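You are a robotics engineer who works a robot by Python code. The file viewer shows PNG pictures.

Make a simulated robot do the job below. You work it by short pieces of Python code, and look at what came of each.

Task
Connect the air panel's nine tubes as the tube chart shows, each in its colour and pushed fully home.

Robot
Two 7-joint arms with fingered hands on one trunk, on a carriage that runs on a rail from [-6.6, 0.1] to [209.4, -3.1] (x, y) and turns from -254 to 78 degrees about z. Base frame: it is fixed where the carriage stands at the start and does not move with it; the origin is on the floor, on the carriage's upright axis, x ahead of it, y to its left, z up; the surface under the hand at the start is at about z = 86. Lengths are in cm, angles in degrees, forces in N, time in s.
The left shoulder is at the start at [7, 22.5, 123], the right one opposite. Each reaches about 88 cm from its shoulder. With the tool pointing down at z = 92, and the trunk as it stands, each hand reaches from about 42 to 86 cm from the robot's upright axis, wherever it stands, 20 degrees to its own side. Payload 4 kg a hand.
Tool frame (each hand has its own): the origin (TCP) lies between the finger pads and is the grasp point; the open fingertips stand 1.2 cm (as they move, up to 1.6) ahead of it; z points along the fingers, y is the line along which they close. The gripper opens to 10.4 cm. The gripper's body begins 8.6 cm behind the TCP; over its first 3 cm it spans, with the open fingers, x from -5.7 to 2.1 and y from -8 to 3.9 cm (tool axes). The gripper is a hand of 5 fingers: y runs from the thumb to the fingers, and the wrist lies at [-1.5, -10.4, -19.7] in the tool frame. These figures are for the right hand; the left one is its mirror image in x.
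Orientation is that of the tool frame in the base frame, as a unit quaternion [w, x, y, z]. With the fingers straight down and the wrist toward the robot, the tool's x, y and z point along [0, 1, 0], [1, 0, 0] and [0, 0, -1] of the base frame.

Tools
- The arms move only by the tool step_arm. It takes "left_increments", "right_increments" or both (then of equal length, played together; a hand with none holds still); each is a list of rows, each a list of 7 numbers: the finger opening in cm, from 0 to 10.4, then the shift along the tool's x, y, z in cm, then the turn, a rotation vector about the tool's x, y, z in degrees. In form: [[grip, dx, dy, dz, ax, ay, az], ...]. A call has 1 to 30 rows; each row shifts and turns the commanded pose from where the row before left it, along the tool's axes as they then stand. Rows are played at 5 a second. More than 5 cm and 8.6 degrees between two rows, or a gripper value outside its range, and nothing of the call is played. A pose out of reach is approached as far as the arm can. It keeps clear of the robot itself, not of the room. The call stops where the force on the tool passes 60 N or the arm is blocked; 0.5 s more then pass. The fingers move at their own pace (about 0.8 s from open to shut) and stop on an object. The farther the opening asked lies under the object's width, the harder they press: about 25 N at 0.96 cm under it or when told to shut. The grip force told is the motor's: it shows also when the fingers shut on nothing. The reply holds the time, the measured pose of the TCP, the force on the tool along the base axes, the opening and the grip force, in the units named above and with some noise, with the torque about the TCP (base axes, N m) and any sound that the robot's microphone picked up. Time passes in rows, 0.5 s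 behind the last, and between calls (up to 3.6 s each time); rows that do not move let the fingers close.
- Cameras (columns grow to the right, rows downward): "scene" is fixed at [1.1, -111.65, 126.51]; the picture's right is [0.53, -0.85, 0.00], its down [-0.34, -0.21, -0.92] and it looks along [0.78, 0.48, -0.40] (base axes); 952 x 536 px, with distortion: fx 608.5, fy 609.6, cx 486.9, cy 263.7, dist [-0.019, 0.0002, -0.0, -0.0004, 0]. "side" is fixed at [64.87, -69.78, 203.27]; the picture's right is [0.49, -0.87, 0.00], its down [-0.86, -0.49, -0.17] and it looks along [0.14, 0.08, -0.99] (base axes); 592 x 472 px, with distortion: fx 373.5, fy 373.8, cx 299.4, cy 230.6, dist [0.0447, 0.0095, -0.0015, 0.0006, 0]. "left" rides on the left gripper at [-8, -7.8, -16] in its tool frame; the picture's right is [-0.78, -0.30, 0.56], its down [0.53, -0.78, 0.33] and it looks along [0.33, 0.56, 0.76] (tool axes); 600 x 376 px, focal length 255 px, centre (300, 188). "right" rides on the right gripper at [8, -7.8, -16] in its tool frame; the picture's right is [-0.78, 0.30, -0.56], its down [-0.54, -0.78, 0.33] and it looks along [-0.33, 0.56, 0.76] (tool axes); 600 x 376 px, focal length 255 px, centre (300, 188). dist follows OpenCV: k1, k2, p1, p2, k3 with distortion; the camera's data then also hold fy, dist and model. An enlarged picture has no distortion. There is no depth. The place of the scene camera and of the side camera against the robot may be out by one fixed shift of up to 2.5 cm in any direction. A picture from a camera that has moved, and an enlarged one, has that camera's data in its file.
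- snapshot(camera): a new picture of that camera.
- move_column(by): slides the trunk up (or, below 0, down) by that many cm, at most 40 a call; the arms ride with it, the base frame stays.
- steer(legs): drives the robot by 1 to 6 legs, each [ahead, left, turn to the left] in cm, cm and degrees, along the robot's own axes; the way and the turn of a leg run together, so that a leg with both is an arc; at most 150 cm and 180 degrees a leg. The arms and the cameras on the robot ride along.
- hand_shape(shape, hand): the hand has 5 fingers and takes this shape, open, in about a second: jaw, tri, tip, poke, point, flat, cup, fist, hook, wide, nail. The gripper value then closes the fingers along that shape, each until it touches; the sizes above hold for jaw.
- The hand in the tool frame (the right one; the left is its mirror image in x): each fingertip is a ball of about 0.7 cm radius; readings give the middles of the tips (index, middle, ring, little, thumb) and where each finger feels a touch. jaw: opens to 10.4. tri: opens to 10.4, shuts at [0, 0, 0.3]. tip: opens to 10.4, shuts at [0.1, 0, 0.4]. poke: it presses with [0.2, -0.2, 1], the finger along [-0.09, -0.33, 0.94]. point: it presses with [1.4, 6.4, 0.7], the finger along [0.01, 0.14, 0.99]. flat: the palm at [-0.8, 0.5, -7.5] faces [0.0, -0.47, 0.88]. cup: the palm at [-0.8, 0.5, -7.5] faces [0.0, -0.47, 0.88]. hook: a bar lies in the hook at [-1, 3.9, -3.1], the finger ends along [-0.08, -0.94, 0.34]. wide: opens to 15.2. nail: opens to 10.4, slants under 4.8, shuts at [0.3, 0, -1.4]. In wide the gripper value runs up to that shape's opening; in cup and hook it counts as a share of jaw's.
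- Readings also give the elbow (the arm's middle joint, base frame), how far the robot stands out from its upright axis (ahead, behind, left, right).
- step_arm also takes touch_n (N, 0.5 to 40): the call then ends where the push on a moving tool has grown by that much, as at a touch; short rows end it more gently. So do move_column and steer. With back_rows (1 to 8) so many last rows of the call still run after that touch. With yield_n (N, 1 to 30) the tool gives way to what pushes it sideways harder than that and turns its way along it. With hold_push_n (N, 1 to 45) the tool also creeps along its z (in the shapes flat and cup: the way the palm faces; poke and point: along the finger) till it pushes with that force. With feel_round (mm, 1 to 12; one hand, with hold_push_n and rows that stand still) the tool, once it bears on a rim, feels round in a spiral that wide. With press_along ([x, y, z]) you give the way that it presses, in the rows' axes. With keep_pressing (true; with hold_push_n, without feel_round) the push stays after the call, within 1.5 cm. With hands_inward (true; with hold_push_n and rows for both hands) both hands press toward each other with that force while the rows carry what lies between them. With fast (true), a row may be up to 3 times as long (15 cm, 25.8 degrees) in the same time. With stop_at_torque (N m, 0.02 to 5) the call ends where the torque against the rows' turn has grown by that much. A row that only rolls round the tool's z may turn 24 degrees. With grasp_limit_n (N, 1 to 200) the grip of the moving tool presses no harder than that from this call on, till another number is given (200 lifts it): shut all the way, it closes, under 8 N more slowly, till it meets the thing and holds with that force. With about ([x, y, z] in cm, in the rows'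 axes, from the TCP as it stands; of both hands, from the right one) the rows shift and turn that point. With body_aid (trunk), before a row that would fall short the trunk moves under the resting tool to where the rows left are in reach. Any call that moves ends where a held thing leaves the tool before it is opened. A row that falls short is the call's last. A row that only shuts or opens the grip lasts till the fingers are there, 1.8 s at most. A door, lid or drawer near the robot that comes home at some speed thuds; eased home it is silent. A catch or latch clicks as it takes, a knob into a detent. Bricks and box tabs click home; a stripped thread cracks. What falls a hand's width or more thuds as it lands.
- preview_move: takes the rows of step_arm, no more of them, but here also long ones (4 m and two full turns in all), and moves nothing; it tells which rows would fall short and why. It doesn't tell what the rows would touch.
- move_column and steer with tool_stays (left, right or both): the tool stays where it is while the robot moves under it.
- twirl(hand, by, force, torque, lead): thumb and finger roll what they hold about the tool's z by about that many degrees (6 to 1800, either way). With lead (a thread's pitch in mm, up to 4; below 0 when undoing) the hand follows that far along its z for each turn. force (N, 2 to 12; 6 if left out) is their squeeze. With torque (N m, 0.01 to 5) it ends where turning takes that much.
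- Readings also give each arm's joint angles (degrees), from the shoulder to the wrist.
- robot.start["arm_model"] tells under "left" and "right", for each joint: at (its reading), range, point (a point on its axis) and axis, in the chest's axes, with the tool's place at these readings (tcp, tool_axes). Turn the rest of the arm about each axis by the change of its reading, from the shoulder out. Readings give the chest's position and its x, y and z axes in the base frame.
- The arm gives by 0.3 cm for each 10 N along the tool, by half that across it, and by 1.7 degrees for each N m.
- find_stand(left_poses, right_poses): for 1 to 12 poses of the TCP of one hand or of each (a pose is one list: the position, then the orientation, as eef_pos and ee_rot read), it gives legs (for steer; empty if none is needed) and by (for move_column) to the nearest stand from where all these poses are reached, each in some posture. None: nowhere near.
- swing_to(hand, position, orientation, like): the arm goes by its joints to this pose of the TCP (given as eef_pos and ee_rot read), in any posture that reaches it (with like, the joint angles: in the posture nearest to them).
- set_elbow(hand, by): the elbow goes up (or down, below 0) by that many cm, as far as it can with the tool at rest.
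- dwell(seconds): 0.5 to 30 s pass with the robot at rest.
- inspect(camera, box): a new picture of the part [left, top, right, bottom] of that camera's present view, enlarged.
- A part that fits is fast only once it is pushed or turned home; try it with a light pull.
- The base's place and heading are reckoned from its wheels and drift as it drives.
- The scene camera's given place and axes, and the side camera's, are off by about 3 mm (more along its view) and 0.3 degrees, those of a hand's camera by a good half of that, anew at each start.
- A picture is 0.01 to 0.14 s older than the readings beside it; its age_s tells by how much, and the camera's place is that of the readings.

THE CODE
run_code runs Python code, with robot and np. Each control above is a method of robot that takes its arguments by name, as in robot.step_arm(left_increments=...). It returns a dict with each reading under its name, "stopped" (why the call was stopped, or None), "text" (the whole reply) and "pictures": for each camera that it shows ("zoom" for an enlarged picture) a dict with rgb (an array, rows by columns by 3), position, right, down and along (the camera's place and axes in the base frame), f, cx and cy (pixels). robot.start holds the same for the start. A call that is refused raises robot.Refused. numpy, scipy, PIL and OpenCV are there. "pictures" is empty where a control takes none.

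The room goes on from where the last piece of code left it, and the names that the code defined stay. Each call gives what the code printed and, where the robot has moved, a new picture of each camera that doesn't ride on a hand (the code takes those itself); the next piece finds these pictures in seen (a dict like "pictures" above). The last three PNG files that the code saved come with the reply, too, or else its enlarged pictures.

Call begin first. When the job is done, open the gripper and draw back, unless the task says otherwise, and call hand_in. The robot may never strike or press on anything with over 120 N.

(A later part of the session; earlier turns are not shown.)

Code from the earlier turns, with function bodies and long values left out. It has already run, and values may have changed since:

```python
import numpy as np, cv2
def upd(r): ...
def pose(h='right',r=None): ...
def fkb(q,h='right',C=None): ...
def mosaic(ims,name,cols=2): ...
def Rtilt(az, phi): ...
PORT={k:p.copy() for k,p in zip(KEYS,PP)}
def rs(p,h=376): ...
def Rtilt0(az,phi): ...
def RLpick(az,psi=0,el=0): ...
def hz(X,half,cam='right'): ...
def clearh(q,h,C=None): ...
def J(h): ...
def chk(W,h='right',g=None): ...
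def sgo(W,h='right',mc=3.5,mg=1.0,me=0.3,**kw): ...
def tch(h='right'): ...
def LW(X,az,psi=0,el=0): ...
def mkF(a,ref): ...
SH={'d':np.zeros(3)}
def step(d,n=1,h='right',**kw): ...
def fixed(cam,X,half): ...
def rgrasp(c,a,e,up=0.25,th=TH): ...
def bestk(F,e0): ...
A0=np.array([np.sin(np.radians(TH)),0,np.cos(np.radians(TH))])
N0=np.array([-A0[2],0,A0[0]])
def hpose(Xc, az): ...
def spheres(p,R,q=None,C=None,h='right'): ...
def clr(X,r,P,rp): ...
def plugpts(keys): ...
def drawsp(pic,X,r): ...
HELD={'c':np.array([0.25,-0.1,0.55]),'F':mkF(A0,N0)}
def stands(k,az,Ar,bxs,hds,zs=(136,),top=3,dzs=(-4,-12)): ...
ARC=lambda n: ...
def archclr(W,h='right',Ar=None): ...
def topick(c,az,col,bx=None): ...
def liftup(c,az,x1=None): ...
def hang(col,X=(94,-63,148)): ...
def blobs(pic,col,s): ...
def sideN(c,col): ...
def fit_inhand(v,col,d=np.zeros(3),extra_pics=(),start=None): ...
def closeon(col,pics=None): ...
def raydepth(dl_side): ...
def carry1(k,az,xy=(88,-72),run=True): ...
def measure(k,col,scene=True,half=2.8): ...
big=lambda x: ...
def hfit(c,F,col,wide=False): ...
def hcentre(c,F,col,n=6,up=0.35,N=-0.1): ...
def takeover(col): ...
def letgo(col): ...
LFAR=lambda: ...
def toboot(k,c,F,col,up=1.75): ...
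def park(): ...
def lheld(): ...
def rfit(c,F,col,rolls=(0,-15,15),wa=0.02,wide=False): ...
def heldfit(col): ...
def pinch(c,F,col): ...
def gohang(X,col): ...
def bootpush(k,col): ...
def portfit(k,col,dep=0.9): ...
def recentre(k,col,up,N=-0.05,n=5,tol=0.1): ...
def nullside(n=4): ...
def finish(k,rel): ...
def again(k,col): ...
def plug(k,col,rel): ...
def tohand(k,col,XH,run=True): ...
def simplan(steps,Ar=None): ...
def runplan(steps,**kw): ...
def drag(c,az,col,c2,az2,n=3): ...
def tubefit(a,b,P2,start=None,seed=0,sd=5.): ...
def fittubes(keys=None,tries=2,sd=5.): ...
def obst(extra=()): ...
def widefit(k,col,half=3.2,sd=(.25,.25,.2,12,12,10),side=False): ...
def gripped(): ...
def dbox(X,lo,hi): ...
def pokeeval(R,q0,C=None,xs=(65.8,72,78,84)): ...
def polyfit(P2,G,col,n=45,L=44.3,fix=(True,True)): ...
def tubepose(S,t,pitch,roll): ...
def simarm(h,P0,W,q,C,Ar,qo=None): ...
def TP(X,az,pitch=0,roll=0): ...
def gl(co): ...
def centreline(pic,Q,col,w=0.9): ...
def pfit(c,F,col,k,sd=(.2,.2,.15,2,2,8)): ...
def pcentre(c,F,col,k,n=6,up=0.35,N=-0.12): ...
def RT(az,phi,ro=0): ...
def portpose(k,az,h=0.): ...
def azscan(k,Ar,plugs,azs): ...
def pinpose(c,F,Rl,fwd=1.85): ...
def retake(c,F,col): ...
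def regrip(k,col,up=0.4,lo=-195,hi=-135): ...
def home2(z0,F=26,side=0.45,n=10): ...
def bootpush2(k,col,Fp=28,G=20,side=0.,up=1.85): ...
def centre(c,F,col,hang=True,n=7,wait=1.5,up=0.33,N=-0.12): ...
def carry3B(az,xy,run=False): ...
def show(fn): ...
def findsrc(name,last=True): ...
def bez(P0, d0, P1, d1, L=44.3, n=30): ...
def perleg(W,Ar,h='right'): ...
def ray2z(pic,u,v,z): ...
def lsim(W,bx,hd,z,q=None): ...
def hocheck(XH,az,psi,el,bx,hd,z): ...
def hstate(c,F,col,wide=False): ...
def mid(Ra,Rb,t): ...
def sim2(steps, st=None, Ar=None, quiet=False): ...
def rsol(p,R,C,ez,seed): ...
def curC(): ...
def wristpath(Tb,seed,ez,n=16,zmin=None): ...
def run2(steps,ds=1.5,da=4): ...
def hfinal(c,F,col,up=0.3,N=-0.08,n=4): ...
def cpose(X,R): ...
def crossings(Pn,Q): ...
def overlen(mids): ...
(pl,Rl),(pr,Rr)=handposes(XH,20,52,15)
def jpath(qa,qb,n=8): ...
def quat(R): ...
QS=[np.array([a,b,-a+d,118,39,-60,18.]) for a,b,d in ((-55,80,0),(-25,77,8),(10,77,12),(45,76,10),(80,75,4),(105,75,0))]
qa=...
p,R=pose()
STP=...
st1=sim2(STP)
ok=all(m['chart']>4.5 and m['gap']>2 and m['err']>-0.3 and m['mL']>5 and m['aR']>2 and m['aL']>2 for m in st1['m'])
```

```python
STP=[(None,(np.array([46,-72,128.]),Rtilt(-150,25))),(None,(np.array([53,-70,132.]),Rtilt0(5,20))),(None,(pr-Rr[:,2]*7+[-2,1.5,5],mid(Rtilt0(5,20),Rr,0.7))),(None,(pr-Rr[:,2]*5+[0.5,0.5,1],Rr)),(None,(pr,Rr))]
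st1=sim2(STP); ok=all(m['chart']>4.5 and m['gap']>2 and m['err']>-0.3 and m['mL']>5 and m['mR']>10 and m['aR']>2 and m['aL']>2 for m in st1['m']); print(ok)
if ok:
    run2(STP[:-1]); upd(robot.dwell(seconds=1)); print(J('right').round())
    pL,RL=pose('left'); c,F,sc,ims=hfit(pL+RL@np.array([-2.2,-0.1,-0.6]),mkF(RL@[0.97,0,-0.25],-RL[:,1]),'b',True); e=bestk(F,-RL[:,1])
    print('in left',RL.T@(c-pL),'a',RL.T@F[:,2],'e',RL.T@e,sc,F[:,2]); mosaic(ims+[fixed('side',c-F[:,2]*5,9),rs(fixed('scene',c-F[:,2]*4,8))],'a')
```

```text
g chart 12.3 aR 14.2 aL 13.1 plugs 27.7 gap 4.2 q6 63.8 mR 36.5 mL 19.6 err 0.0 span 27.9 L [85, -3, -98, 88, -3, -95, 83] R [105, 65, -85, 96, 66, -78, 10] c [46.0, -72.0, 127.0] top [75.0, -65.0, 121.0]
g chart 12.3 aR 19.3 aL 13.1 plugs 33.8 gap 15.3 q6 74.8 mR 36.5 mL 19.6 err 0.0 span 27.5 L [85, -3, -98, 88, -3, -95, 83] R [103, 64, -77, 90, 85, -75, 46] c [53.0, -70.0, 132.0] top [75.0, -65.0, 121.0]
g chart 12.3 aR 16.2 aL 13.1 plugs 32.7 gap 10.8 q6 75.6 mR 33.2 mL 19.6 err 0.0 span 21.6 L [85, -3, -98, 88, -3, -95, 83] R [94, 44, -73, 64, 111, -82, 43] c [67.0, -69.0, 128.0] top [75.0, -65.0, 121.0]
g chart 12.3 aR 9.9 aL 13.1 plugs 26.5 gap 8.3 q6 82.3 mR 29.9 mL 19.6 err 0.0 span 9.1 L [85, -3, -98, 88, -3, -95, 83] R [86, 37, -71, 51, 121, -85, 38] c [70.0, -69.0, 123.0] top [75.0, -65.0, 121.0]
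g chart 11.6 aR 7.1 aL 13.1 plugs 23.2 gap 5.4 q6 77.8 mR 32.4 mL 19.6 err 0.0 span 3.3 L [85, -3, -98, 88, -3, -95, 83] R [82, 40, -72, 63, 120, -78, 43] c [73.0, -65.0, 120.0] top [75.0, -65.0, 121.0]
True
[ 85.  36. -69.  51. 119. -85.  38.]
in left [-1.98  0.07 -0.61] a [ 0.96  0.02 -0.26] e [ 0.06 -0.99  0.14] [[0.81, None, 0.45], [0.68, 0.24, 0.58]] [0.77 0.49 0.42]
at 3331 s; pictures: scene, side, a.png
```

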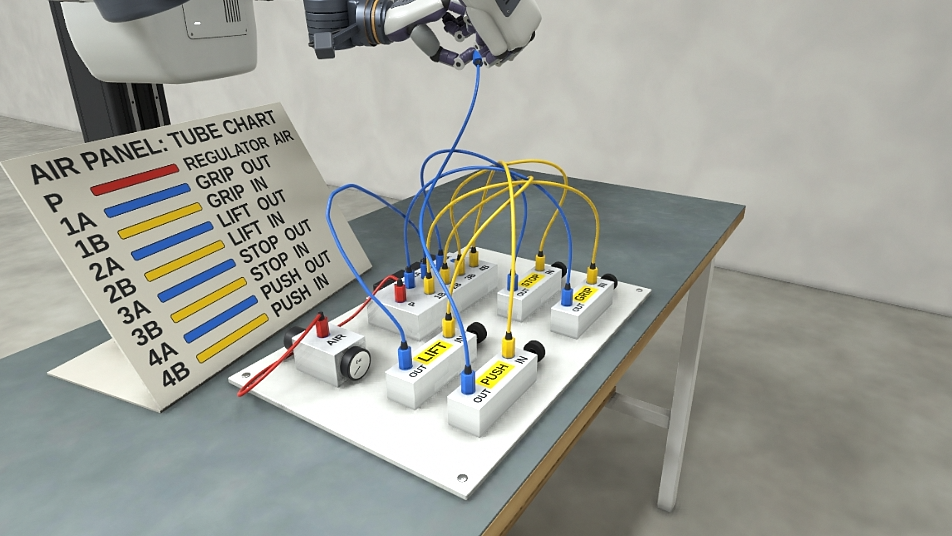

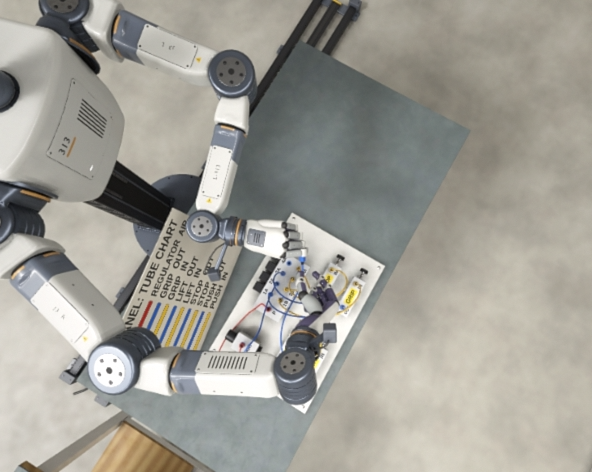

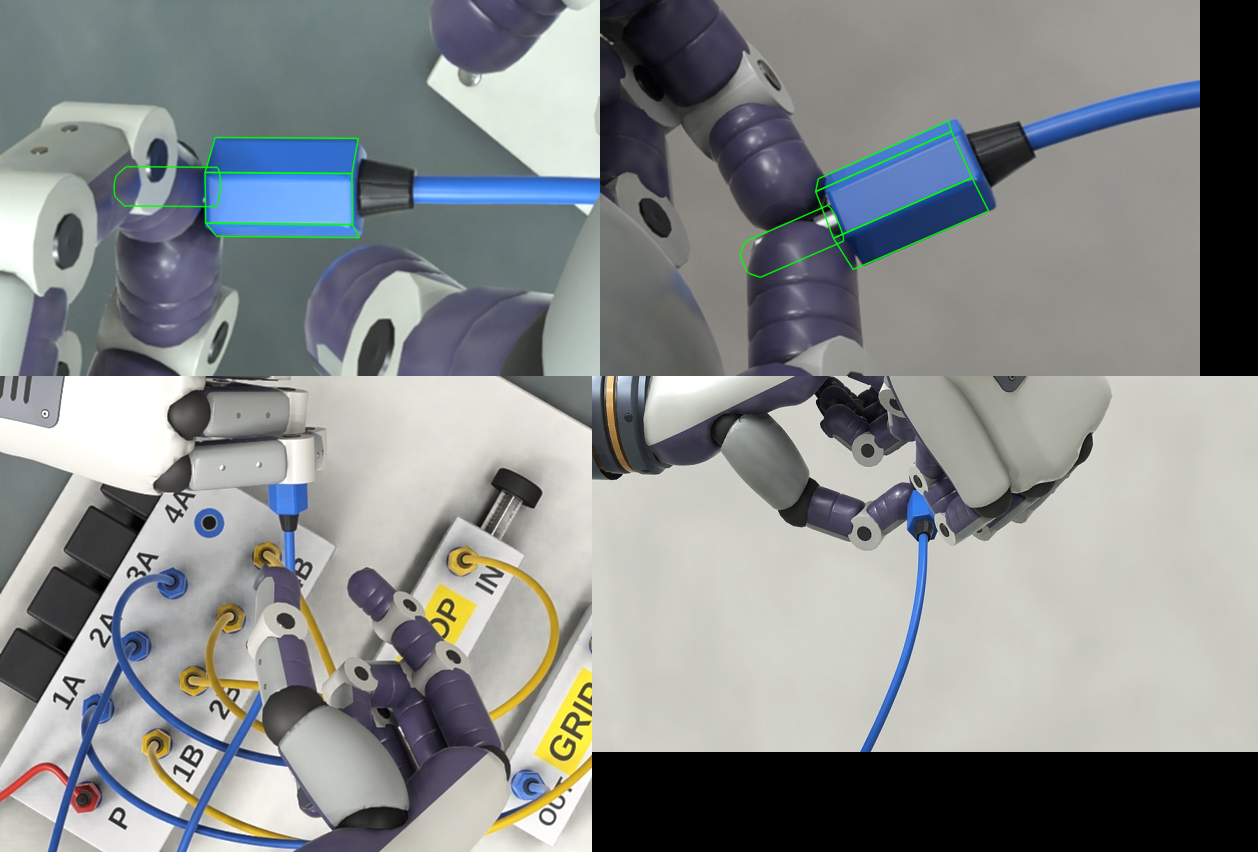

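```python
a0=F[:,2].copy(); pr,Rr=rgrasp(c,F[:,2],e,up=0.35); print(chk([(pr-Rr[:,2]*2.4,Rr),(pr,Rr)])); okk=True
for x in (2.4,1.2):
    sgo([(pr-Rr[:,2]*x,Rr)],ds=0.7,da=2); upd(robot.dwell(seconds=0.6)); c,F,sc,ims=hstate(c,F,'b',True)
    if F[:,2]@a0<np.cos(np.radians(6)) or min(sc[0][0],sc[1][0])<0.35: print('moved'); okk=False; break
    pr,Rr=rgrasp(c,F[:,2],bestk(F,e),up=0.35)
if okk: c,F,ims,ok=hfinal(c,F,'b',up=0.35,N=-0.08,n=2); print(ok)
mosaic(ims+[fixed('side',c-F[:,2]*1,4),rs(fixed('scene',c,3))],'a')
```

```text
{'chart': 9.7, 'err': 0.0, 'gap': 5.6, 'low': 119.6, 'jm': 31.6, 'q': [75, 38, -63, 58, 126, -77, 24], 'pv': 'every row is in reach'}
inL [-2.03  0.1  -0.54] [ 0.97  0.01 -0.26] | along 1.72 y 0.23 N 1.73 turn 0.4 [[0.78, None, 0.45], [0.72, 0.24, 0.58]] Ltouch True
inL [-1.93  0.1  -0.58] [ 0.96  0.02 -0.26] | along 1.25 y 0.15 N 0.79 turn 0.7 [[0.79, None, 0.46], [0.69, 0.22, 0.4]] Ltouch True
inL [-1.98  0.09 -0.58] [ 0.96  0.01 -0.26] | along 0.49 y -0.29 N 0.18 turn 3.4 [[0.79, None, 0.48], [0.57, 0.26, 0.55]] Ltouch True
inL [-1.93  0.09 -0.58] [ 0.96  0.02 -0.27] | along 0.53 y 0.03 N -0.02 turn 1.7 [[0.78, None, 0.5], [0.58, 0.24, 0.42]] Ltouch True
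False
at 3339 s; pictures: scene, side, a.png
```

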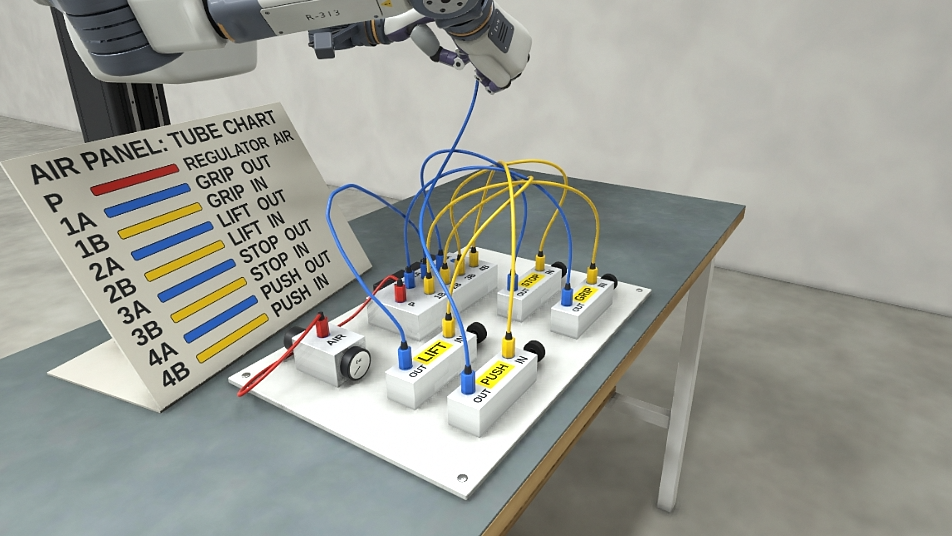

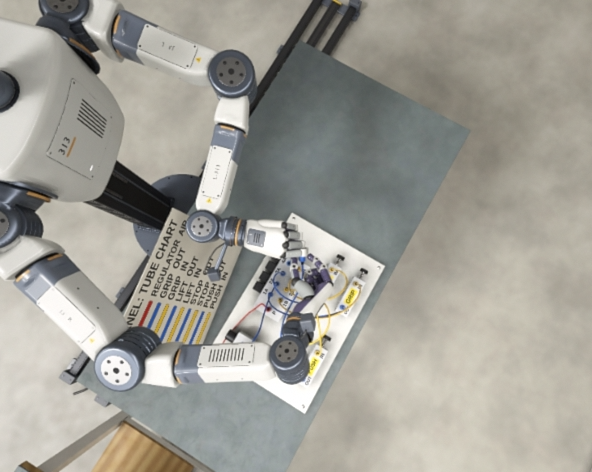

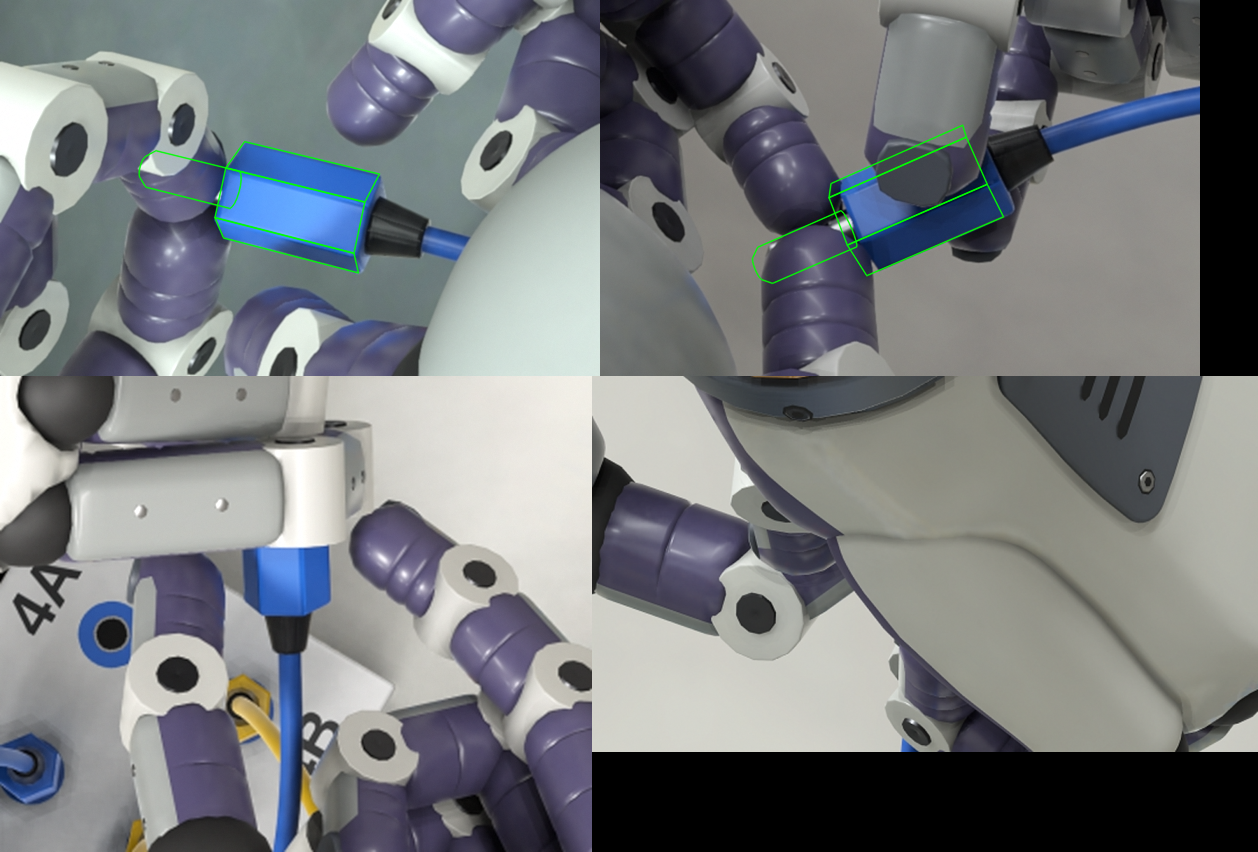

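```python
p,R=pose(); step(R@(N0*0.08+A0*0.1),n=3); upd(robot.dwell(seconds=0.6)); c,F,sc,ims=hstate(c,F,'b')
okk=False
if min(sc[0][0],sc[1][0])>0.35 and lheld():
    okk=closeon('b'); tch('left'); c,F,sc,ims2=hstate(c,F,'b',True)
    for i in range(2):
        upd(robot.dwell(seconds=1)); tch()
    mosaic(ims+ims2,'a')
```

```text
inL [-1.98  0.1  -0.55] [ 0.96  0.01 -0.26] | along 0.39 y -0.05 N -0.07 turn 3.1 [[0.79, None, 0.51], [0.56, 0.26, 0.56]] Ltouch True
   r touch [[0.12, 0.59, 0.33], [0.11, -0.74, 0.26]]  tips [0.1, 1.02, 0.43] [-0.04, -1.01, 0.3] w 0.53 25.2 F [0.18, -0.15, -0.13]
   l touch [[-0.24, 0.19, -0.89], [-0.31, -0.3, -1.0]]  tips [-0.47, 0.69, -1.38] [-0.22, -0.96, -1.47] w 0.06 6.5 F [-0.09, 0.47, 0.29]
inL [-1.97  0.09 -0.51] [ 0.96  0.02 -0.29] | along 0.39 y -0.03 N -0.03 turn 3.3 [[0.6, None, 0.35], [0.65, 0.26, 0.5]] Ltouch True
   r touch [[0.08, 0.56, 0.42], [0.07, -0.7, 0.29]]  tips [0.1, 1.02, 0.43] [-0.04, -1.01, 0.3] w 0.53 24.8 F [-0.18, -0.35, 0.05]
   r touch [[0.13, 0.62, 0.43], [0.13, -0.66, 0.25]]  tips [0.1, 1.02, 0.43] [-0.04, -1.01, 0.3] w 0.53 25.1 F [0.21, -0.26, 0.3]
at 3347 s; pictures: scene, side, a.png
```

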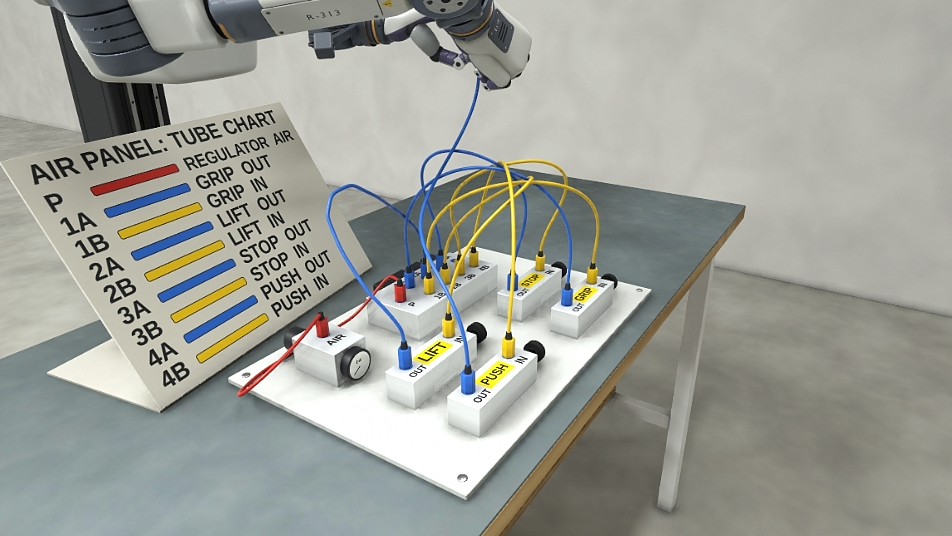

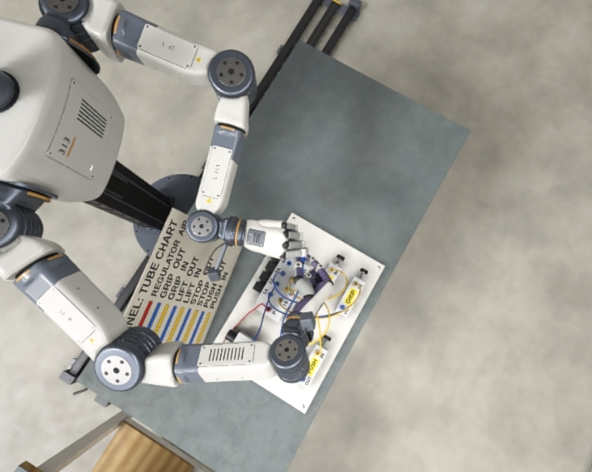

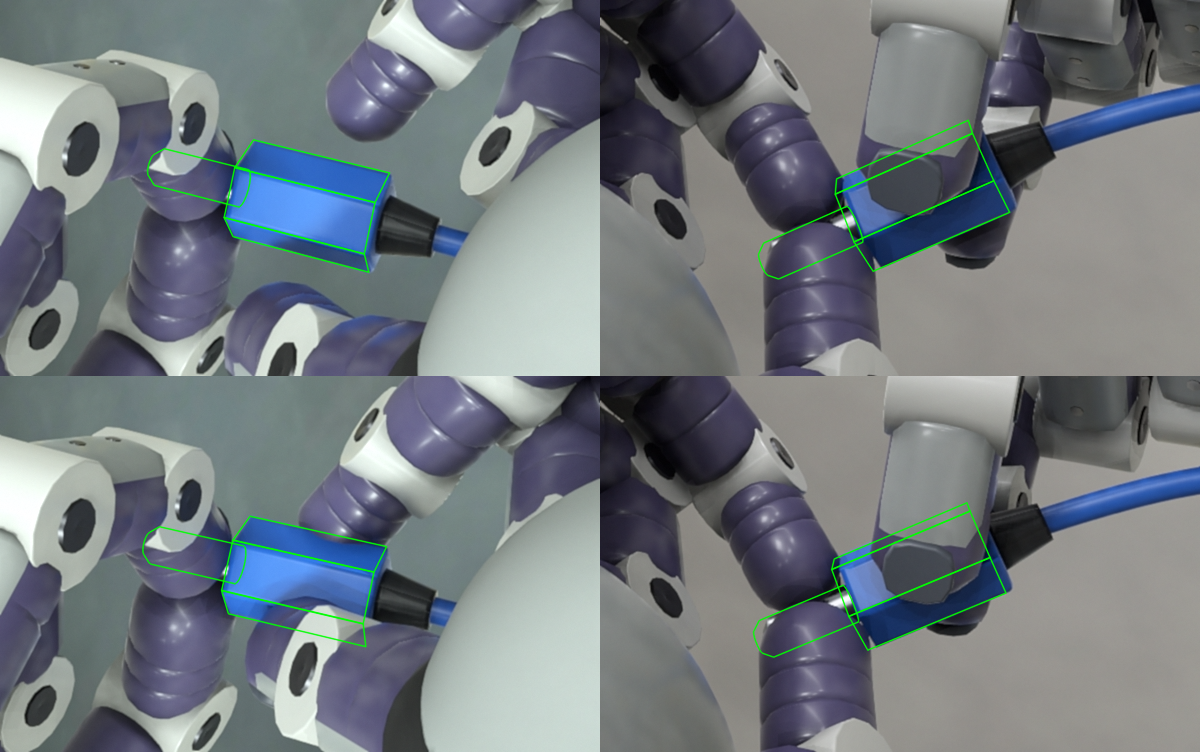

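```python
ims=letgo('b'); upd(robot.dwell(seconds=1)); tch(); mosaic(ims,'a')
pL,RL=pose('left'); W=[(pL+[7,2,3],RL),(np.array([96,-52,125.]),RLpick(15,35,0))]; print(chk(W,'left')); sgo(W,'left'); tch()
p,R=pose(); cc=p+R@HELD['c']; print(cc,R@HELD['F'][:,2])
SH['d']=np.zeros(3); T=PORT['4A']; AZ=-150; Rf=hpose(T,AZ)[1]; Rb=Rtilt0(32,10)
PLN=[cpose([71,-61,118.5],mid(R,Rb,0.5)),('stand',80,-78,139),cpose([68.5,-56,112],Rb),('stand',97,-80,141),cpose([69,-55.5,105],mid(Rb,Rf,0.55)),hpose([70.5,-56.5,99.5],AZ),hpose(T+[0.3,1.5,5.8],AZ),hpose(T+[0,0,4.6],AZ),hpose(T+[0,0,0.6],AZ)]
simplan(PLN)
```

```text
r touch [[0.14, 0.53, 0.42], [0.17, -0.62, 0.3]]  tips [0.1, 1.02, 0.43] [-0.04, -1.01, 0.3] w 0.53 25.0 F [0.13, -0.06, -0.05]
held [ 0.35 -0.05  0.51] [ 0.77 -0.    0.64] [-0.64  0.    0.77] [[0.56, 0.38, 0.34], [0.66, 0.53, 0.66]]
   r touch [[0.11, 0.61, 0.37], [0.12, -0.69, 0.28]]  tips [0.1, 1.02, 0.43] [-0.04, -1.01, 0.3] w 0.53 25.1 F [-0.09, -0.01, 0.07]
{'chart': 13.4, 'err': 0.0, 'gap': 12.2, 'low': 123.0, 'jm': 13.9, 'q': [84, 45, -77, 130, 21, -86, 79], 'pv': 'every row is in reach'}
miss 0.33 0.3
   r touch [[0.12, 0.64, 0.47], [0.09, -0.66, 0.32]]  tips [0.1, 1.02, 0.43] [-0.04, -1.01, 0.3] w 0.53 24.4 F [-0.5, 0.5, 0.6]
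[ 73.03 -65.41 120.37] [0.77 0.48 0.42]
go    {'chart': 9.9, 'arch': 7.6, 'plugs': 23.1, 'gap': 23.3, 'q6': 65.0, 'jm': 41.0, 'err': -0.0} [80, 51, -71, 90, 103, -65, 35] el [ 31. -44. 129.]
stand {'chart': 11.3, 'arch': 8.3, 'plugs': 23.4, 'gap': 22.9, 'q6': 58.5, 'jm': 50.0, 'err': -0.0} [72, 57, -70, 87, 109, -64, 16] el [ 37. -37. 133.]
go    {'chart': 15.1, 'arch': 6.7, 'plugs': 17.7, 'gap': 20.9, 'q6': 50.0, 'jm': 27.2, 'err': -0.0} [67, 69, -77, 117, 67, -50, 35] el [ 32. -32. 134.]
stand {'chart': 15.2, 'arch': 6.7, 'plugs': 17.7, 'gap': 20.9, 'q6': 38.5, 'jm': 27.2, 'err': -0.0} [63, 85, -77, 107, 96, -40, -4] el [ 44. -23. 139.]
go    {'chart': 10.7, 'arch': 4.6, 'plugs': 11.4, 'gap': 33.0, 'q6': 38.5, 'jm': 23.0, 'err': -0.0} [53, 78, -82, 121, 24, -51, 40] el [ 45. -25. 136.]
go    {'chart': 2.8, 'arch': 3.8, 'plugs': 6.6, 'gap': 32.8, 'q6': 55.9, 'jm': 22.8, 'err': -0.0} [45, 59, -89, 115, -11, -78, 46] el [ 51. -30. 128.]
go    {'chart': 3.0, 'arch': 3.1, 'plugs': 3.8, 'gap': 33.0, 'q6': 73.7, 'jm': 32.8, 'err': -0.0} [46, 53, -89, 104, -10, -74, 46] el [ 53. -32. 126.]
go    {'chart': 3.4, 'arch': 1.4, 'plugs': 1.9, 'gap': 33.0, 'q6': 70.8, 'jm': 44.0, 'err': -0.0} [46, 52, -89, 100, -10, -71, 47] el [ 54. -33. 125.]
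go    {'chart': 1.5, 'arch': 1.2, 'plugs': 0.7, 'gap': 33.0, 'q6': 68.0, 'jm': 45.6, 'err': -0.0} [43, 48, -90, 93, -14, -68, 51] el [ 55. -33. 123.]
at 3355 s; pictures: scene, side, a.png
```

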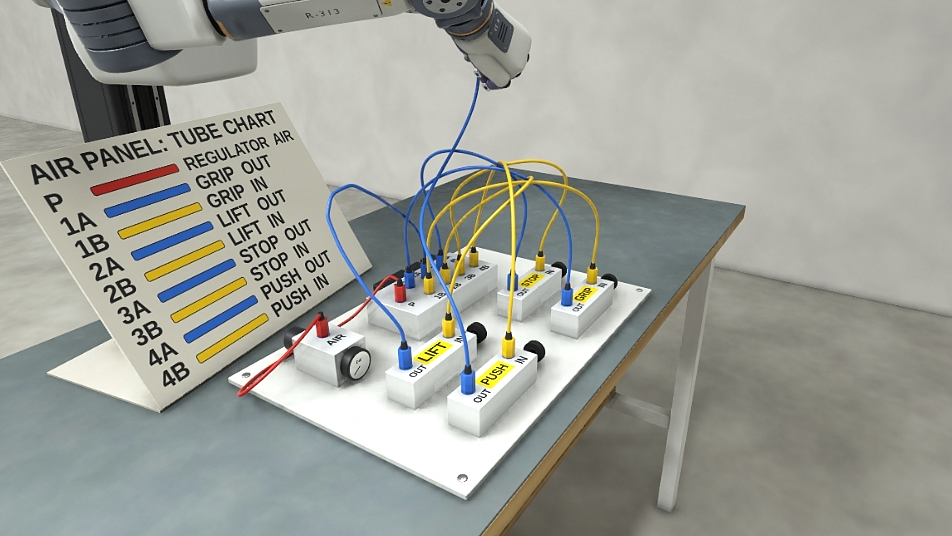

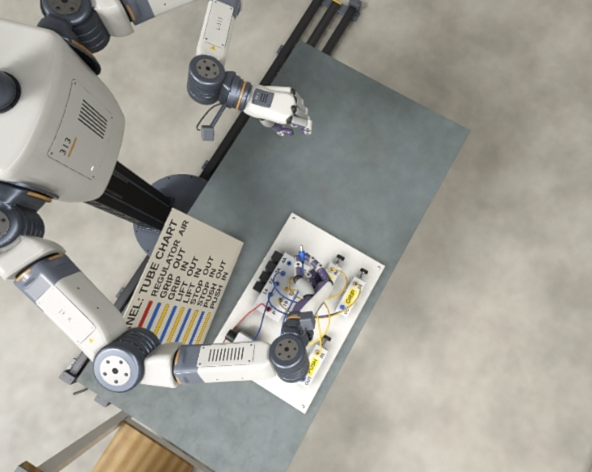

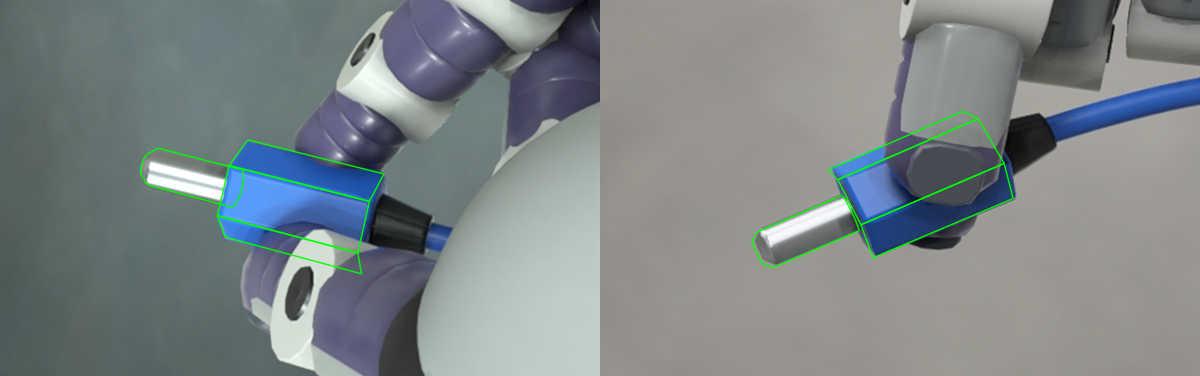

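```python
upd(robot.set_elbow(hand='right',by=6)); print(J('right').round(),fkb(J('right'),'right')[2][3].round()); tch()
p,R=pose(); AZ=-153; Rf=hpose(T,AZ)[1]; Rb=Rtilt0(30,10)
PLN=[cpose([71,-61,118.5],mid(R,Rb,0.5)),('stand',78,-80,139),cpose([68.5,-56,112],Rb),('stand',88,-82,141),cpose([69,-55.5,105],mid(Rb,Rf,0.55)),('stand',97,-82,141),hpose([70.5,-56.5,99.5],AZ),hpose(T+[0.3,1.5,5.8],AZ),hpose(T+[0,0,4.6],AZ),hpose(T+[0,0,0.6],AZ)]
simplan(PLN)
```

```text
[ 89.  40. -93.  59. 148. -69.  15.] [ 37. -46. 132.]
   r touch [[0.06, 0.59, 0.42], [0.07, -0.69, 0.23]]  tips [0.1, 1.02, 0.43] [-0.04, -1.01, 0.3] w 0.53 25.0 F [-0.7, -0.6, 0.1]
go    {'chart': 14.2, 'arch': 7.4, 'plugs': 23.1, 'gap': 23.3, 'q6': 50.5, 'jm': 19.3, 'err': -0.0} [103, 52, -104, 91, 120, -51, 30] el [ 31. -43. 137.]
stand {'chart': 17.2, 'arch': 8.3, 'plugs': 23.4, 'gap': 22.9, 'q6': 44.1, 'jm': 39.6, 'err': -0.0} [94, 52, -103, 86, 124, -51, 13] el [ 36. -38. 140.]
go    {'chart': 19.0, 'arch': 6.8, 'plugs': 17.7, 'gap': 17.6, 'q6': 38.1, 'jm': 28.1, 'err': -0.0} [98, 61, -113, 116, 65, -39, 50] el [ 32. -35. 141.]
stand {'chart': 18.5, 'arch': 6.8, 'plugs': 17.7, 'gap': 17.6, 'q6': 33.8, 'jm': 28.1, 'err': -0.0} [98, 71, -116, 112, 79, -34, 27] el [ 37. -28. 142.]
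go    {'chart': 11.6, 'arch': 4.6, 'plugs': 11.3, 'gap': 24.3, 'q6': 35.9, 'jm': 23.5, 'err': -0.0} [85, 57, -117, 121, 23, -63, 62] el [ 42. -35. 138.]
stand {'chart': 11.6, 'arch': 4.6, 'plugs': 11.3, 'gap': 25.1, 'q6': 50.7, 'jm': 23.2, 'err': -0.0} [88, 72, -120, 120, 23, -51, 53] el [ 46. -28. 139.]
go    {'chart': 5.9, 'arch': 3.7, 'plugs': 6.5, 'gap': 31.2, 'q6': 55.9, 'jm': 23.4, 'err': -0.0} [74, 51, -124, 113, -1, -82, 64] el [ 54. -36. 133.]
go    {'chart': 6.3, 'arch': 3.0, 'plugs': 3.8, 'gap': 32.2, 'q6': 77.3, 'jm': 23.9, 'err': -0.0} [71, 45, -122, 102, 1, -77, 64] el [ 57. -38. 132.]
go    {'chart': 7.9, 'arch': 1.4, 'plugs': 1.9, 'gap': 33.0, 'q6': 74.3, 'jm': 25.1, 'err': -0.0} [71, 43, -122, 98, 1, -74, 65] el [ 57. -38. 131.]
go    {'chart': 6.4, 'arch': 1.2, 'plugs': 0.6, 'gap': 32.8, 'q6': 72.1, 'jm': 24.6, 'err': -0.0} [66, 40, -122, 91, -1, -72, 68] el [ 59. -39. 129.]
at 3357 s; pictures: scene, side
```

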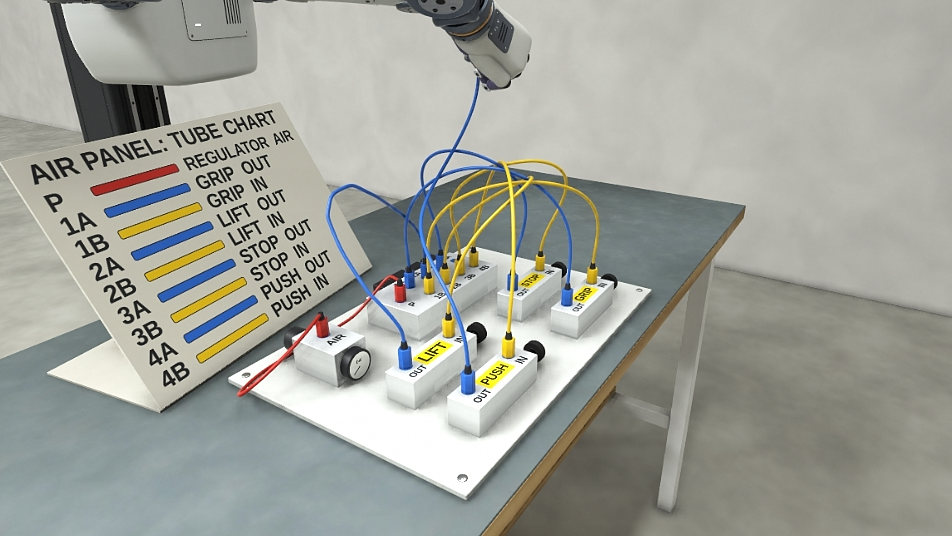

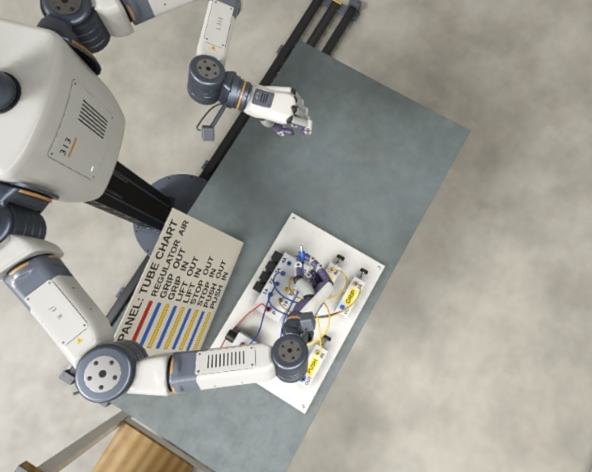

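```python
runplan(PLN[:4],touch_n=4); upd(robot.dwell(seconds=0.7)); tch(); a1=rs(fixed('scene',[60,-68,104],15)); b1=fixed('side',[60,-68,104],17)
runplan(PLN[4:6],touch_n=4); upd(robot.dwell(seconds=0.7)); tch(); a2=rs(fixed('scene',[60,-68,104],15))
p,R=pose(); print(J('right').round()); mosaic([a1,a2,hz(p+R@HELD['c'],6),fixed('side',[60,-68,104],17)],'a')
```

```text
r touch [[0.07, 0.66, 0.41], [0.08, -0.7, 0.29]]  tips [0.1, 1.02, 0.43] [0.09, -1.12, 0.3] w 0.53 25.1 F [-0.25, 0.04, -0.17]
   r touch [[0.13, 0.61, 0.42], [0.1, -0.73, 0.26]]  tips [0.1, 1.02, 0.43] [0.09, -1.12, 0.3] w 0.53 24.8 F [0.12, -0.23, 0.16]
[  87.   72. -119.  120.   23.  -51.   53.]
at 3384 s; pictures: scene, side, a.png
```

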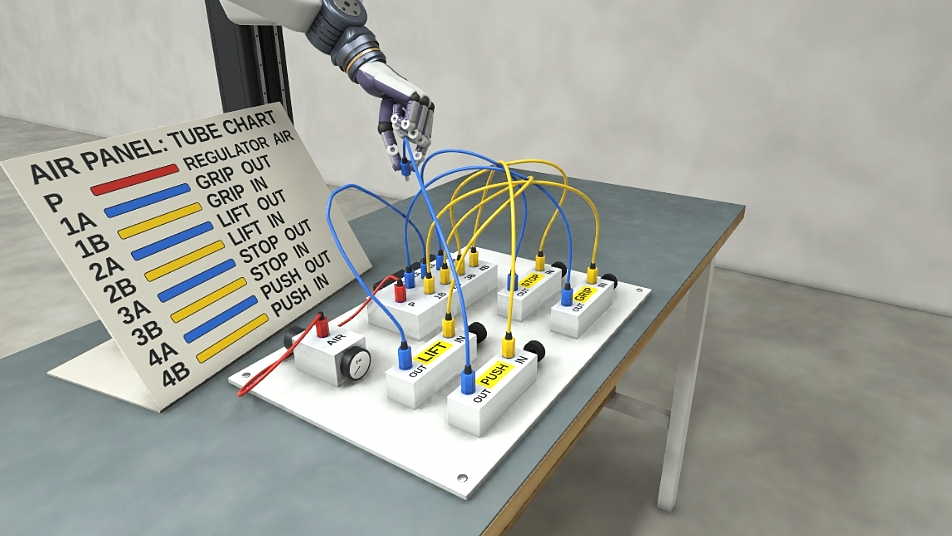

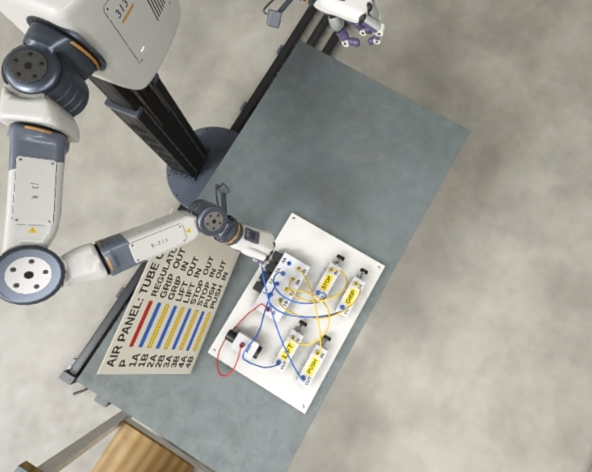

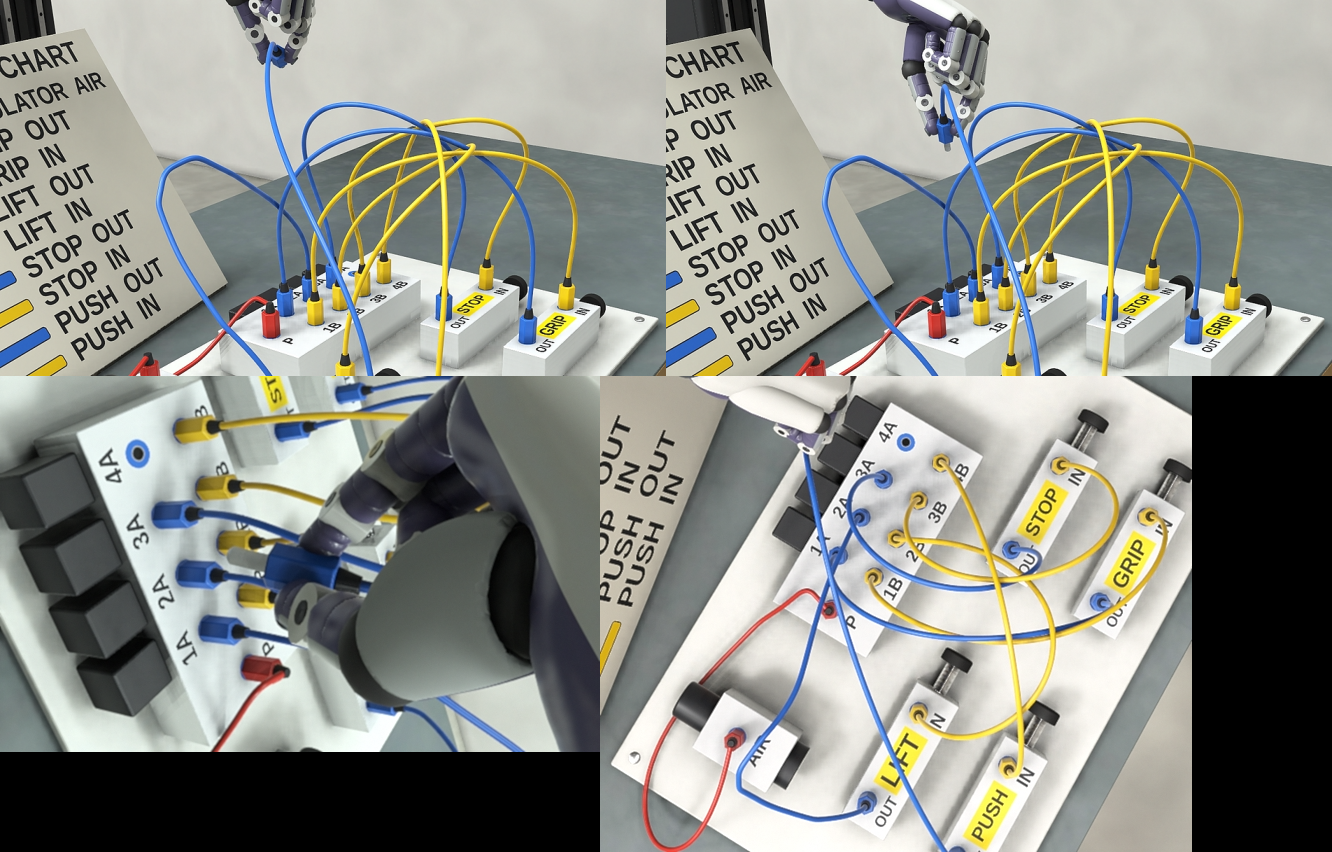

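```python
runplan([hpose([70.3,-57.3,99.5],AZ)],touch_n=3); upd(robot.dwell(seconds=1)); tch(); a1=rs(fixed('scene',[62,-66,100],13))
runplan(PLN[7:8],touch_n=3); upd(robot.dwell(seconds=1)); tch(); a2=rs(fixed('scene',[62,-66,100],13))
p,R=pose(); print(J('right').round(),clearh(J('right'),'right')); mosaic([a1,a2,hz(p+R@HELD['c'],4),fixed('side',[60,-68,102],17)],'a')
```

```text
r touch [[0.11, 0.62, 0.39], [0.09, -0.74, 0.27]]  tips [0.1, 1.02, 0.43] [0.09, -1.12, 0.3] w 0.53 24.5 F [-0.16, -0.06, -0.02]
   r touch [[0.12, 0.58, 0.41], [0.09, -0.65, 0.35]]  tips [0.1, 1.02, 0.43] [0.09, -1.12, 0.3] w 0.53 25.0 F [-0.06, 0.08, 0.07]
[  70.   45. -120.  102.    1.  -78.   63.] 7.303453811484026
at 3391 s; pictures: scene, side, a.png
```

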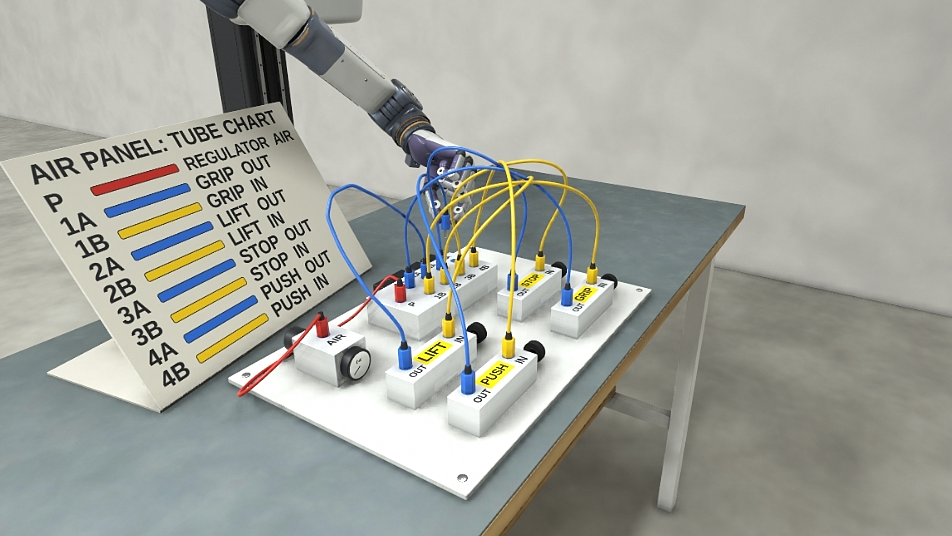

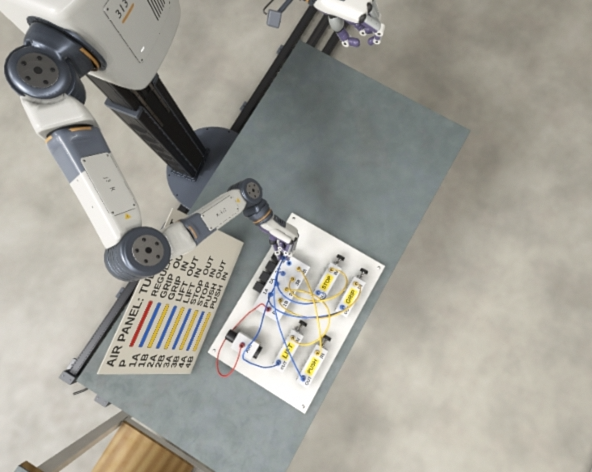

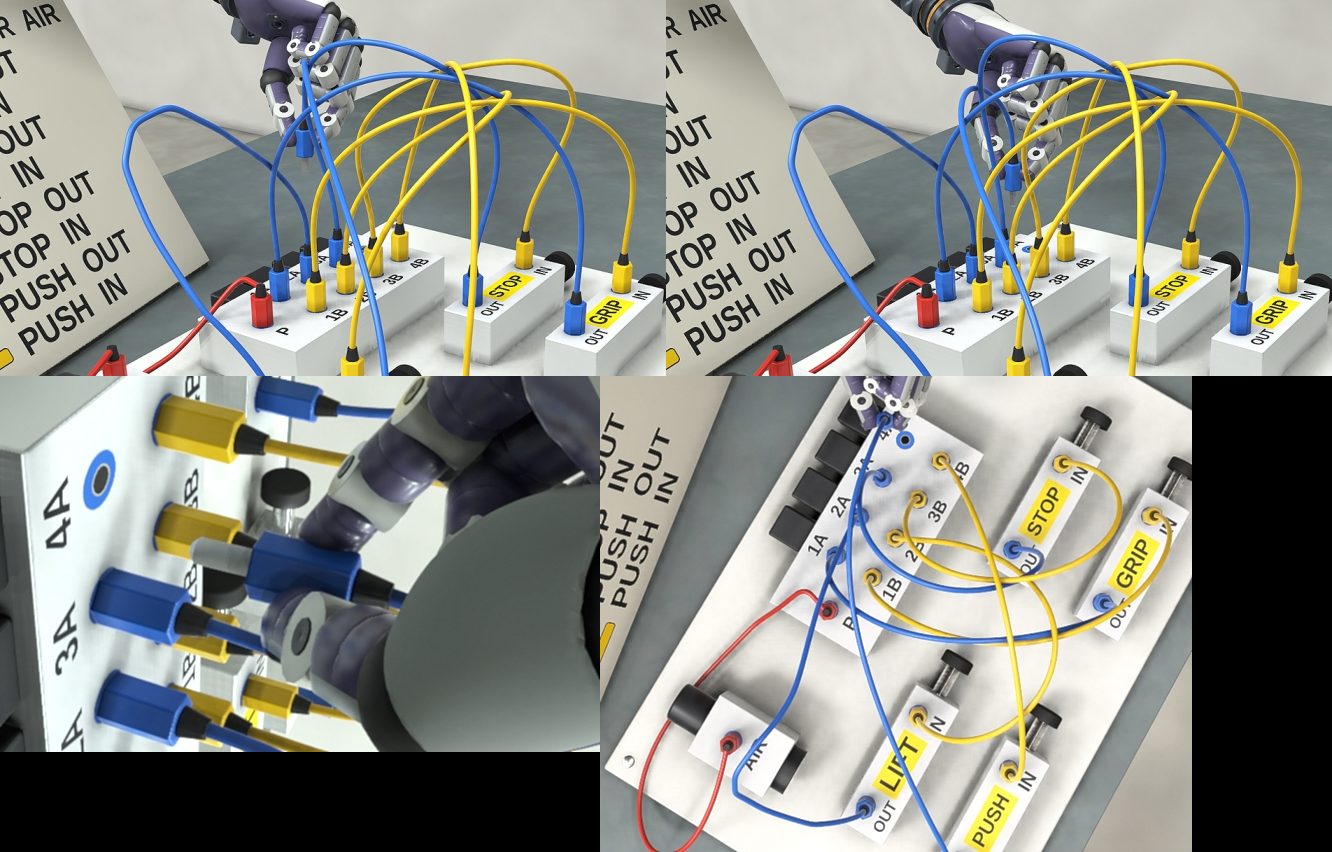

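```python
runplan(PLN[8:9],touch_n=3); upd(robot.dwell(seconds=1)); tch()
rel,c,F,ims=widefit('4A','b',sd=(.15,.15,.15,4,4,5)); mosaic(ims,'a')
```

```text
r touch [[0.07, 0.66, 0.47], [0.17, -0.63, 0.29]]  tips [0.1, 1.02, 0.43] [0.09, -1.12, 0.3] w 0.53 24.7 F [0.2, 0.27, -0.03]
4A tip-port [0.01 0.32 2.22] axis [ 0.    0.02 -1.  ] in-hand [ 0.5  -0.03 -0.04] [ 0.78 -0.02  0.63] [-0.63 -0.04  0.78] [[0.33, 0.64, 0.33], [0.51, 0.53, 0.32]] ['4A']
at 3394 s; pictures: scene, side, a.png
```

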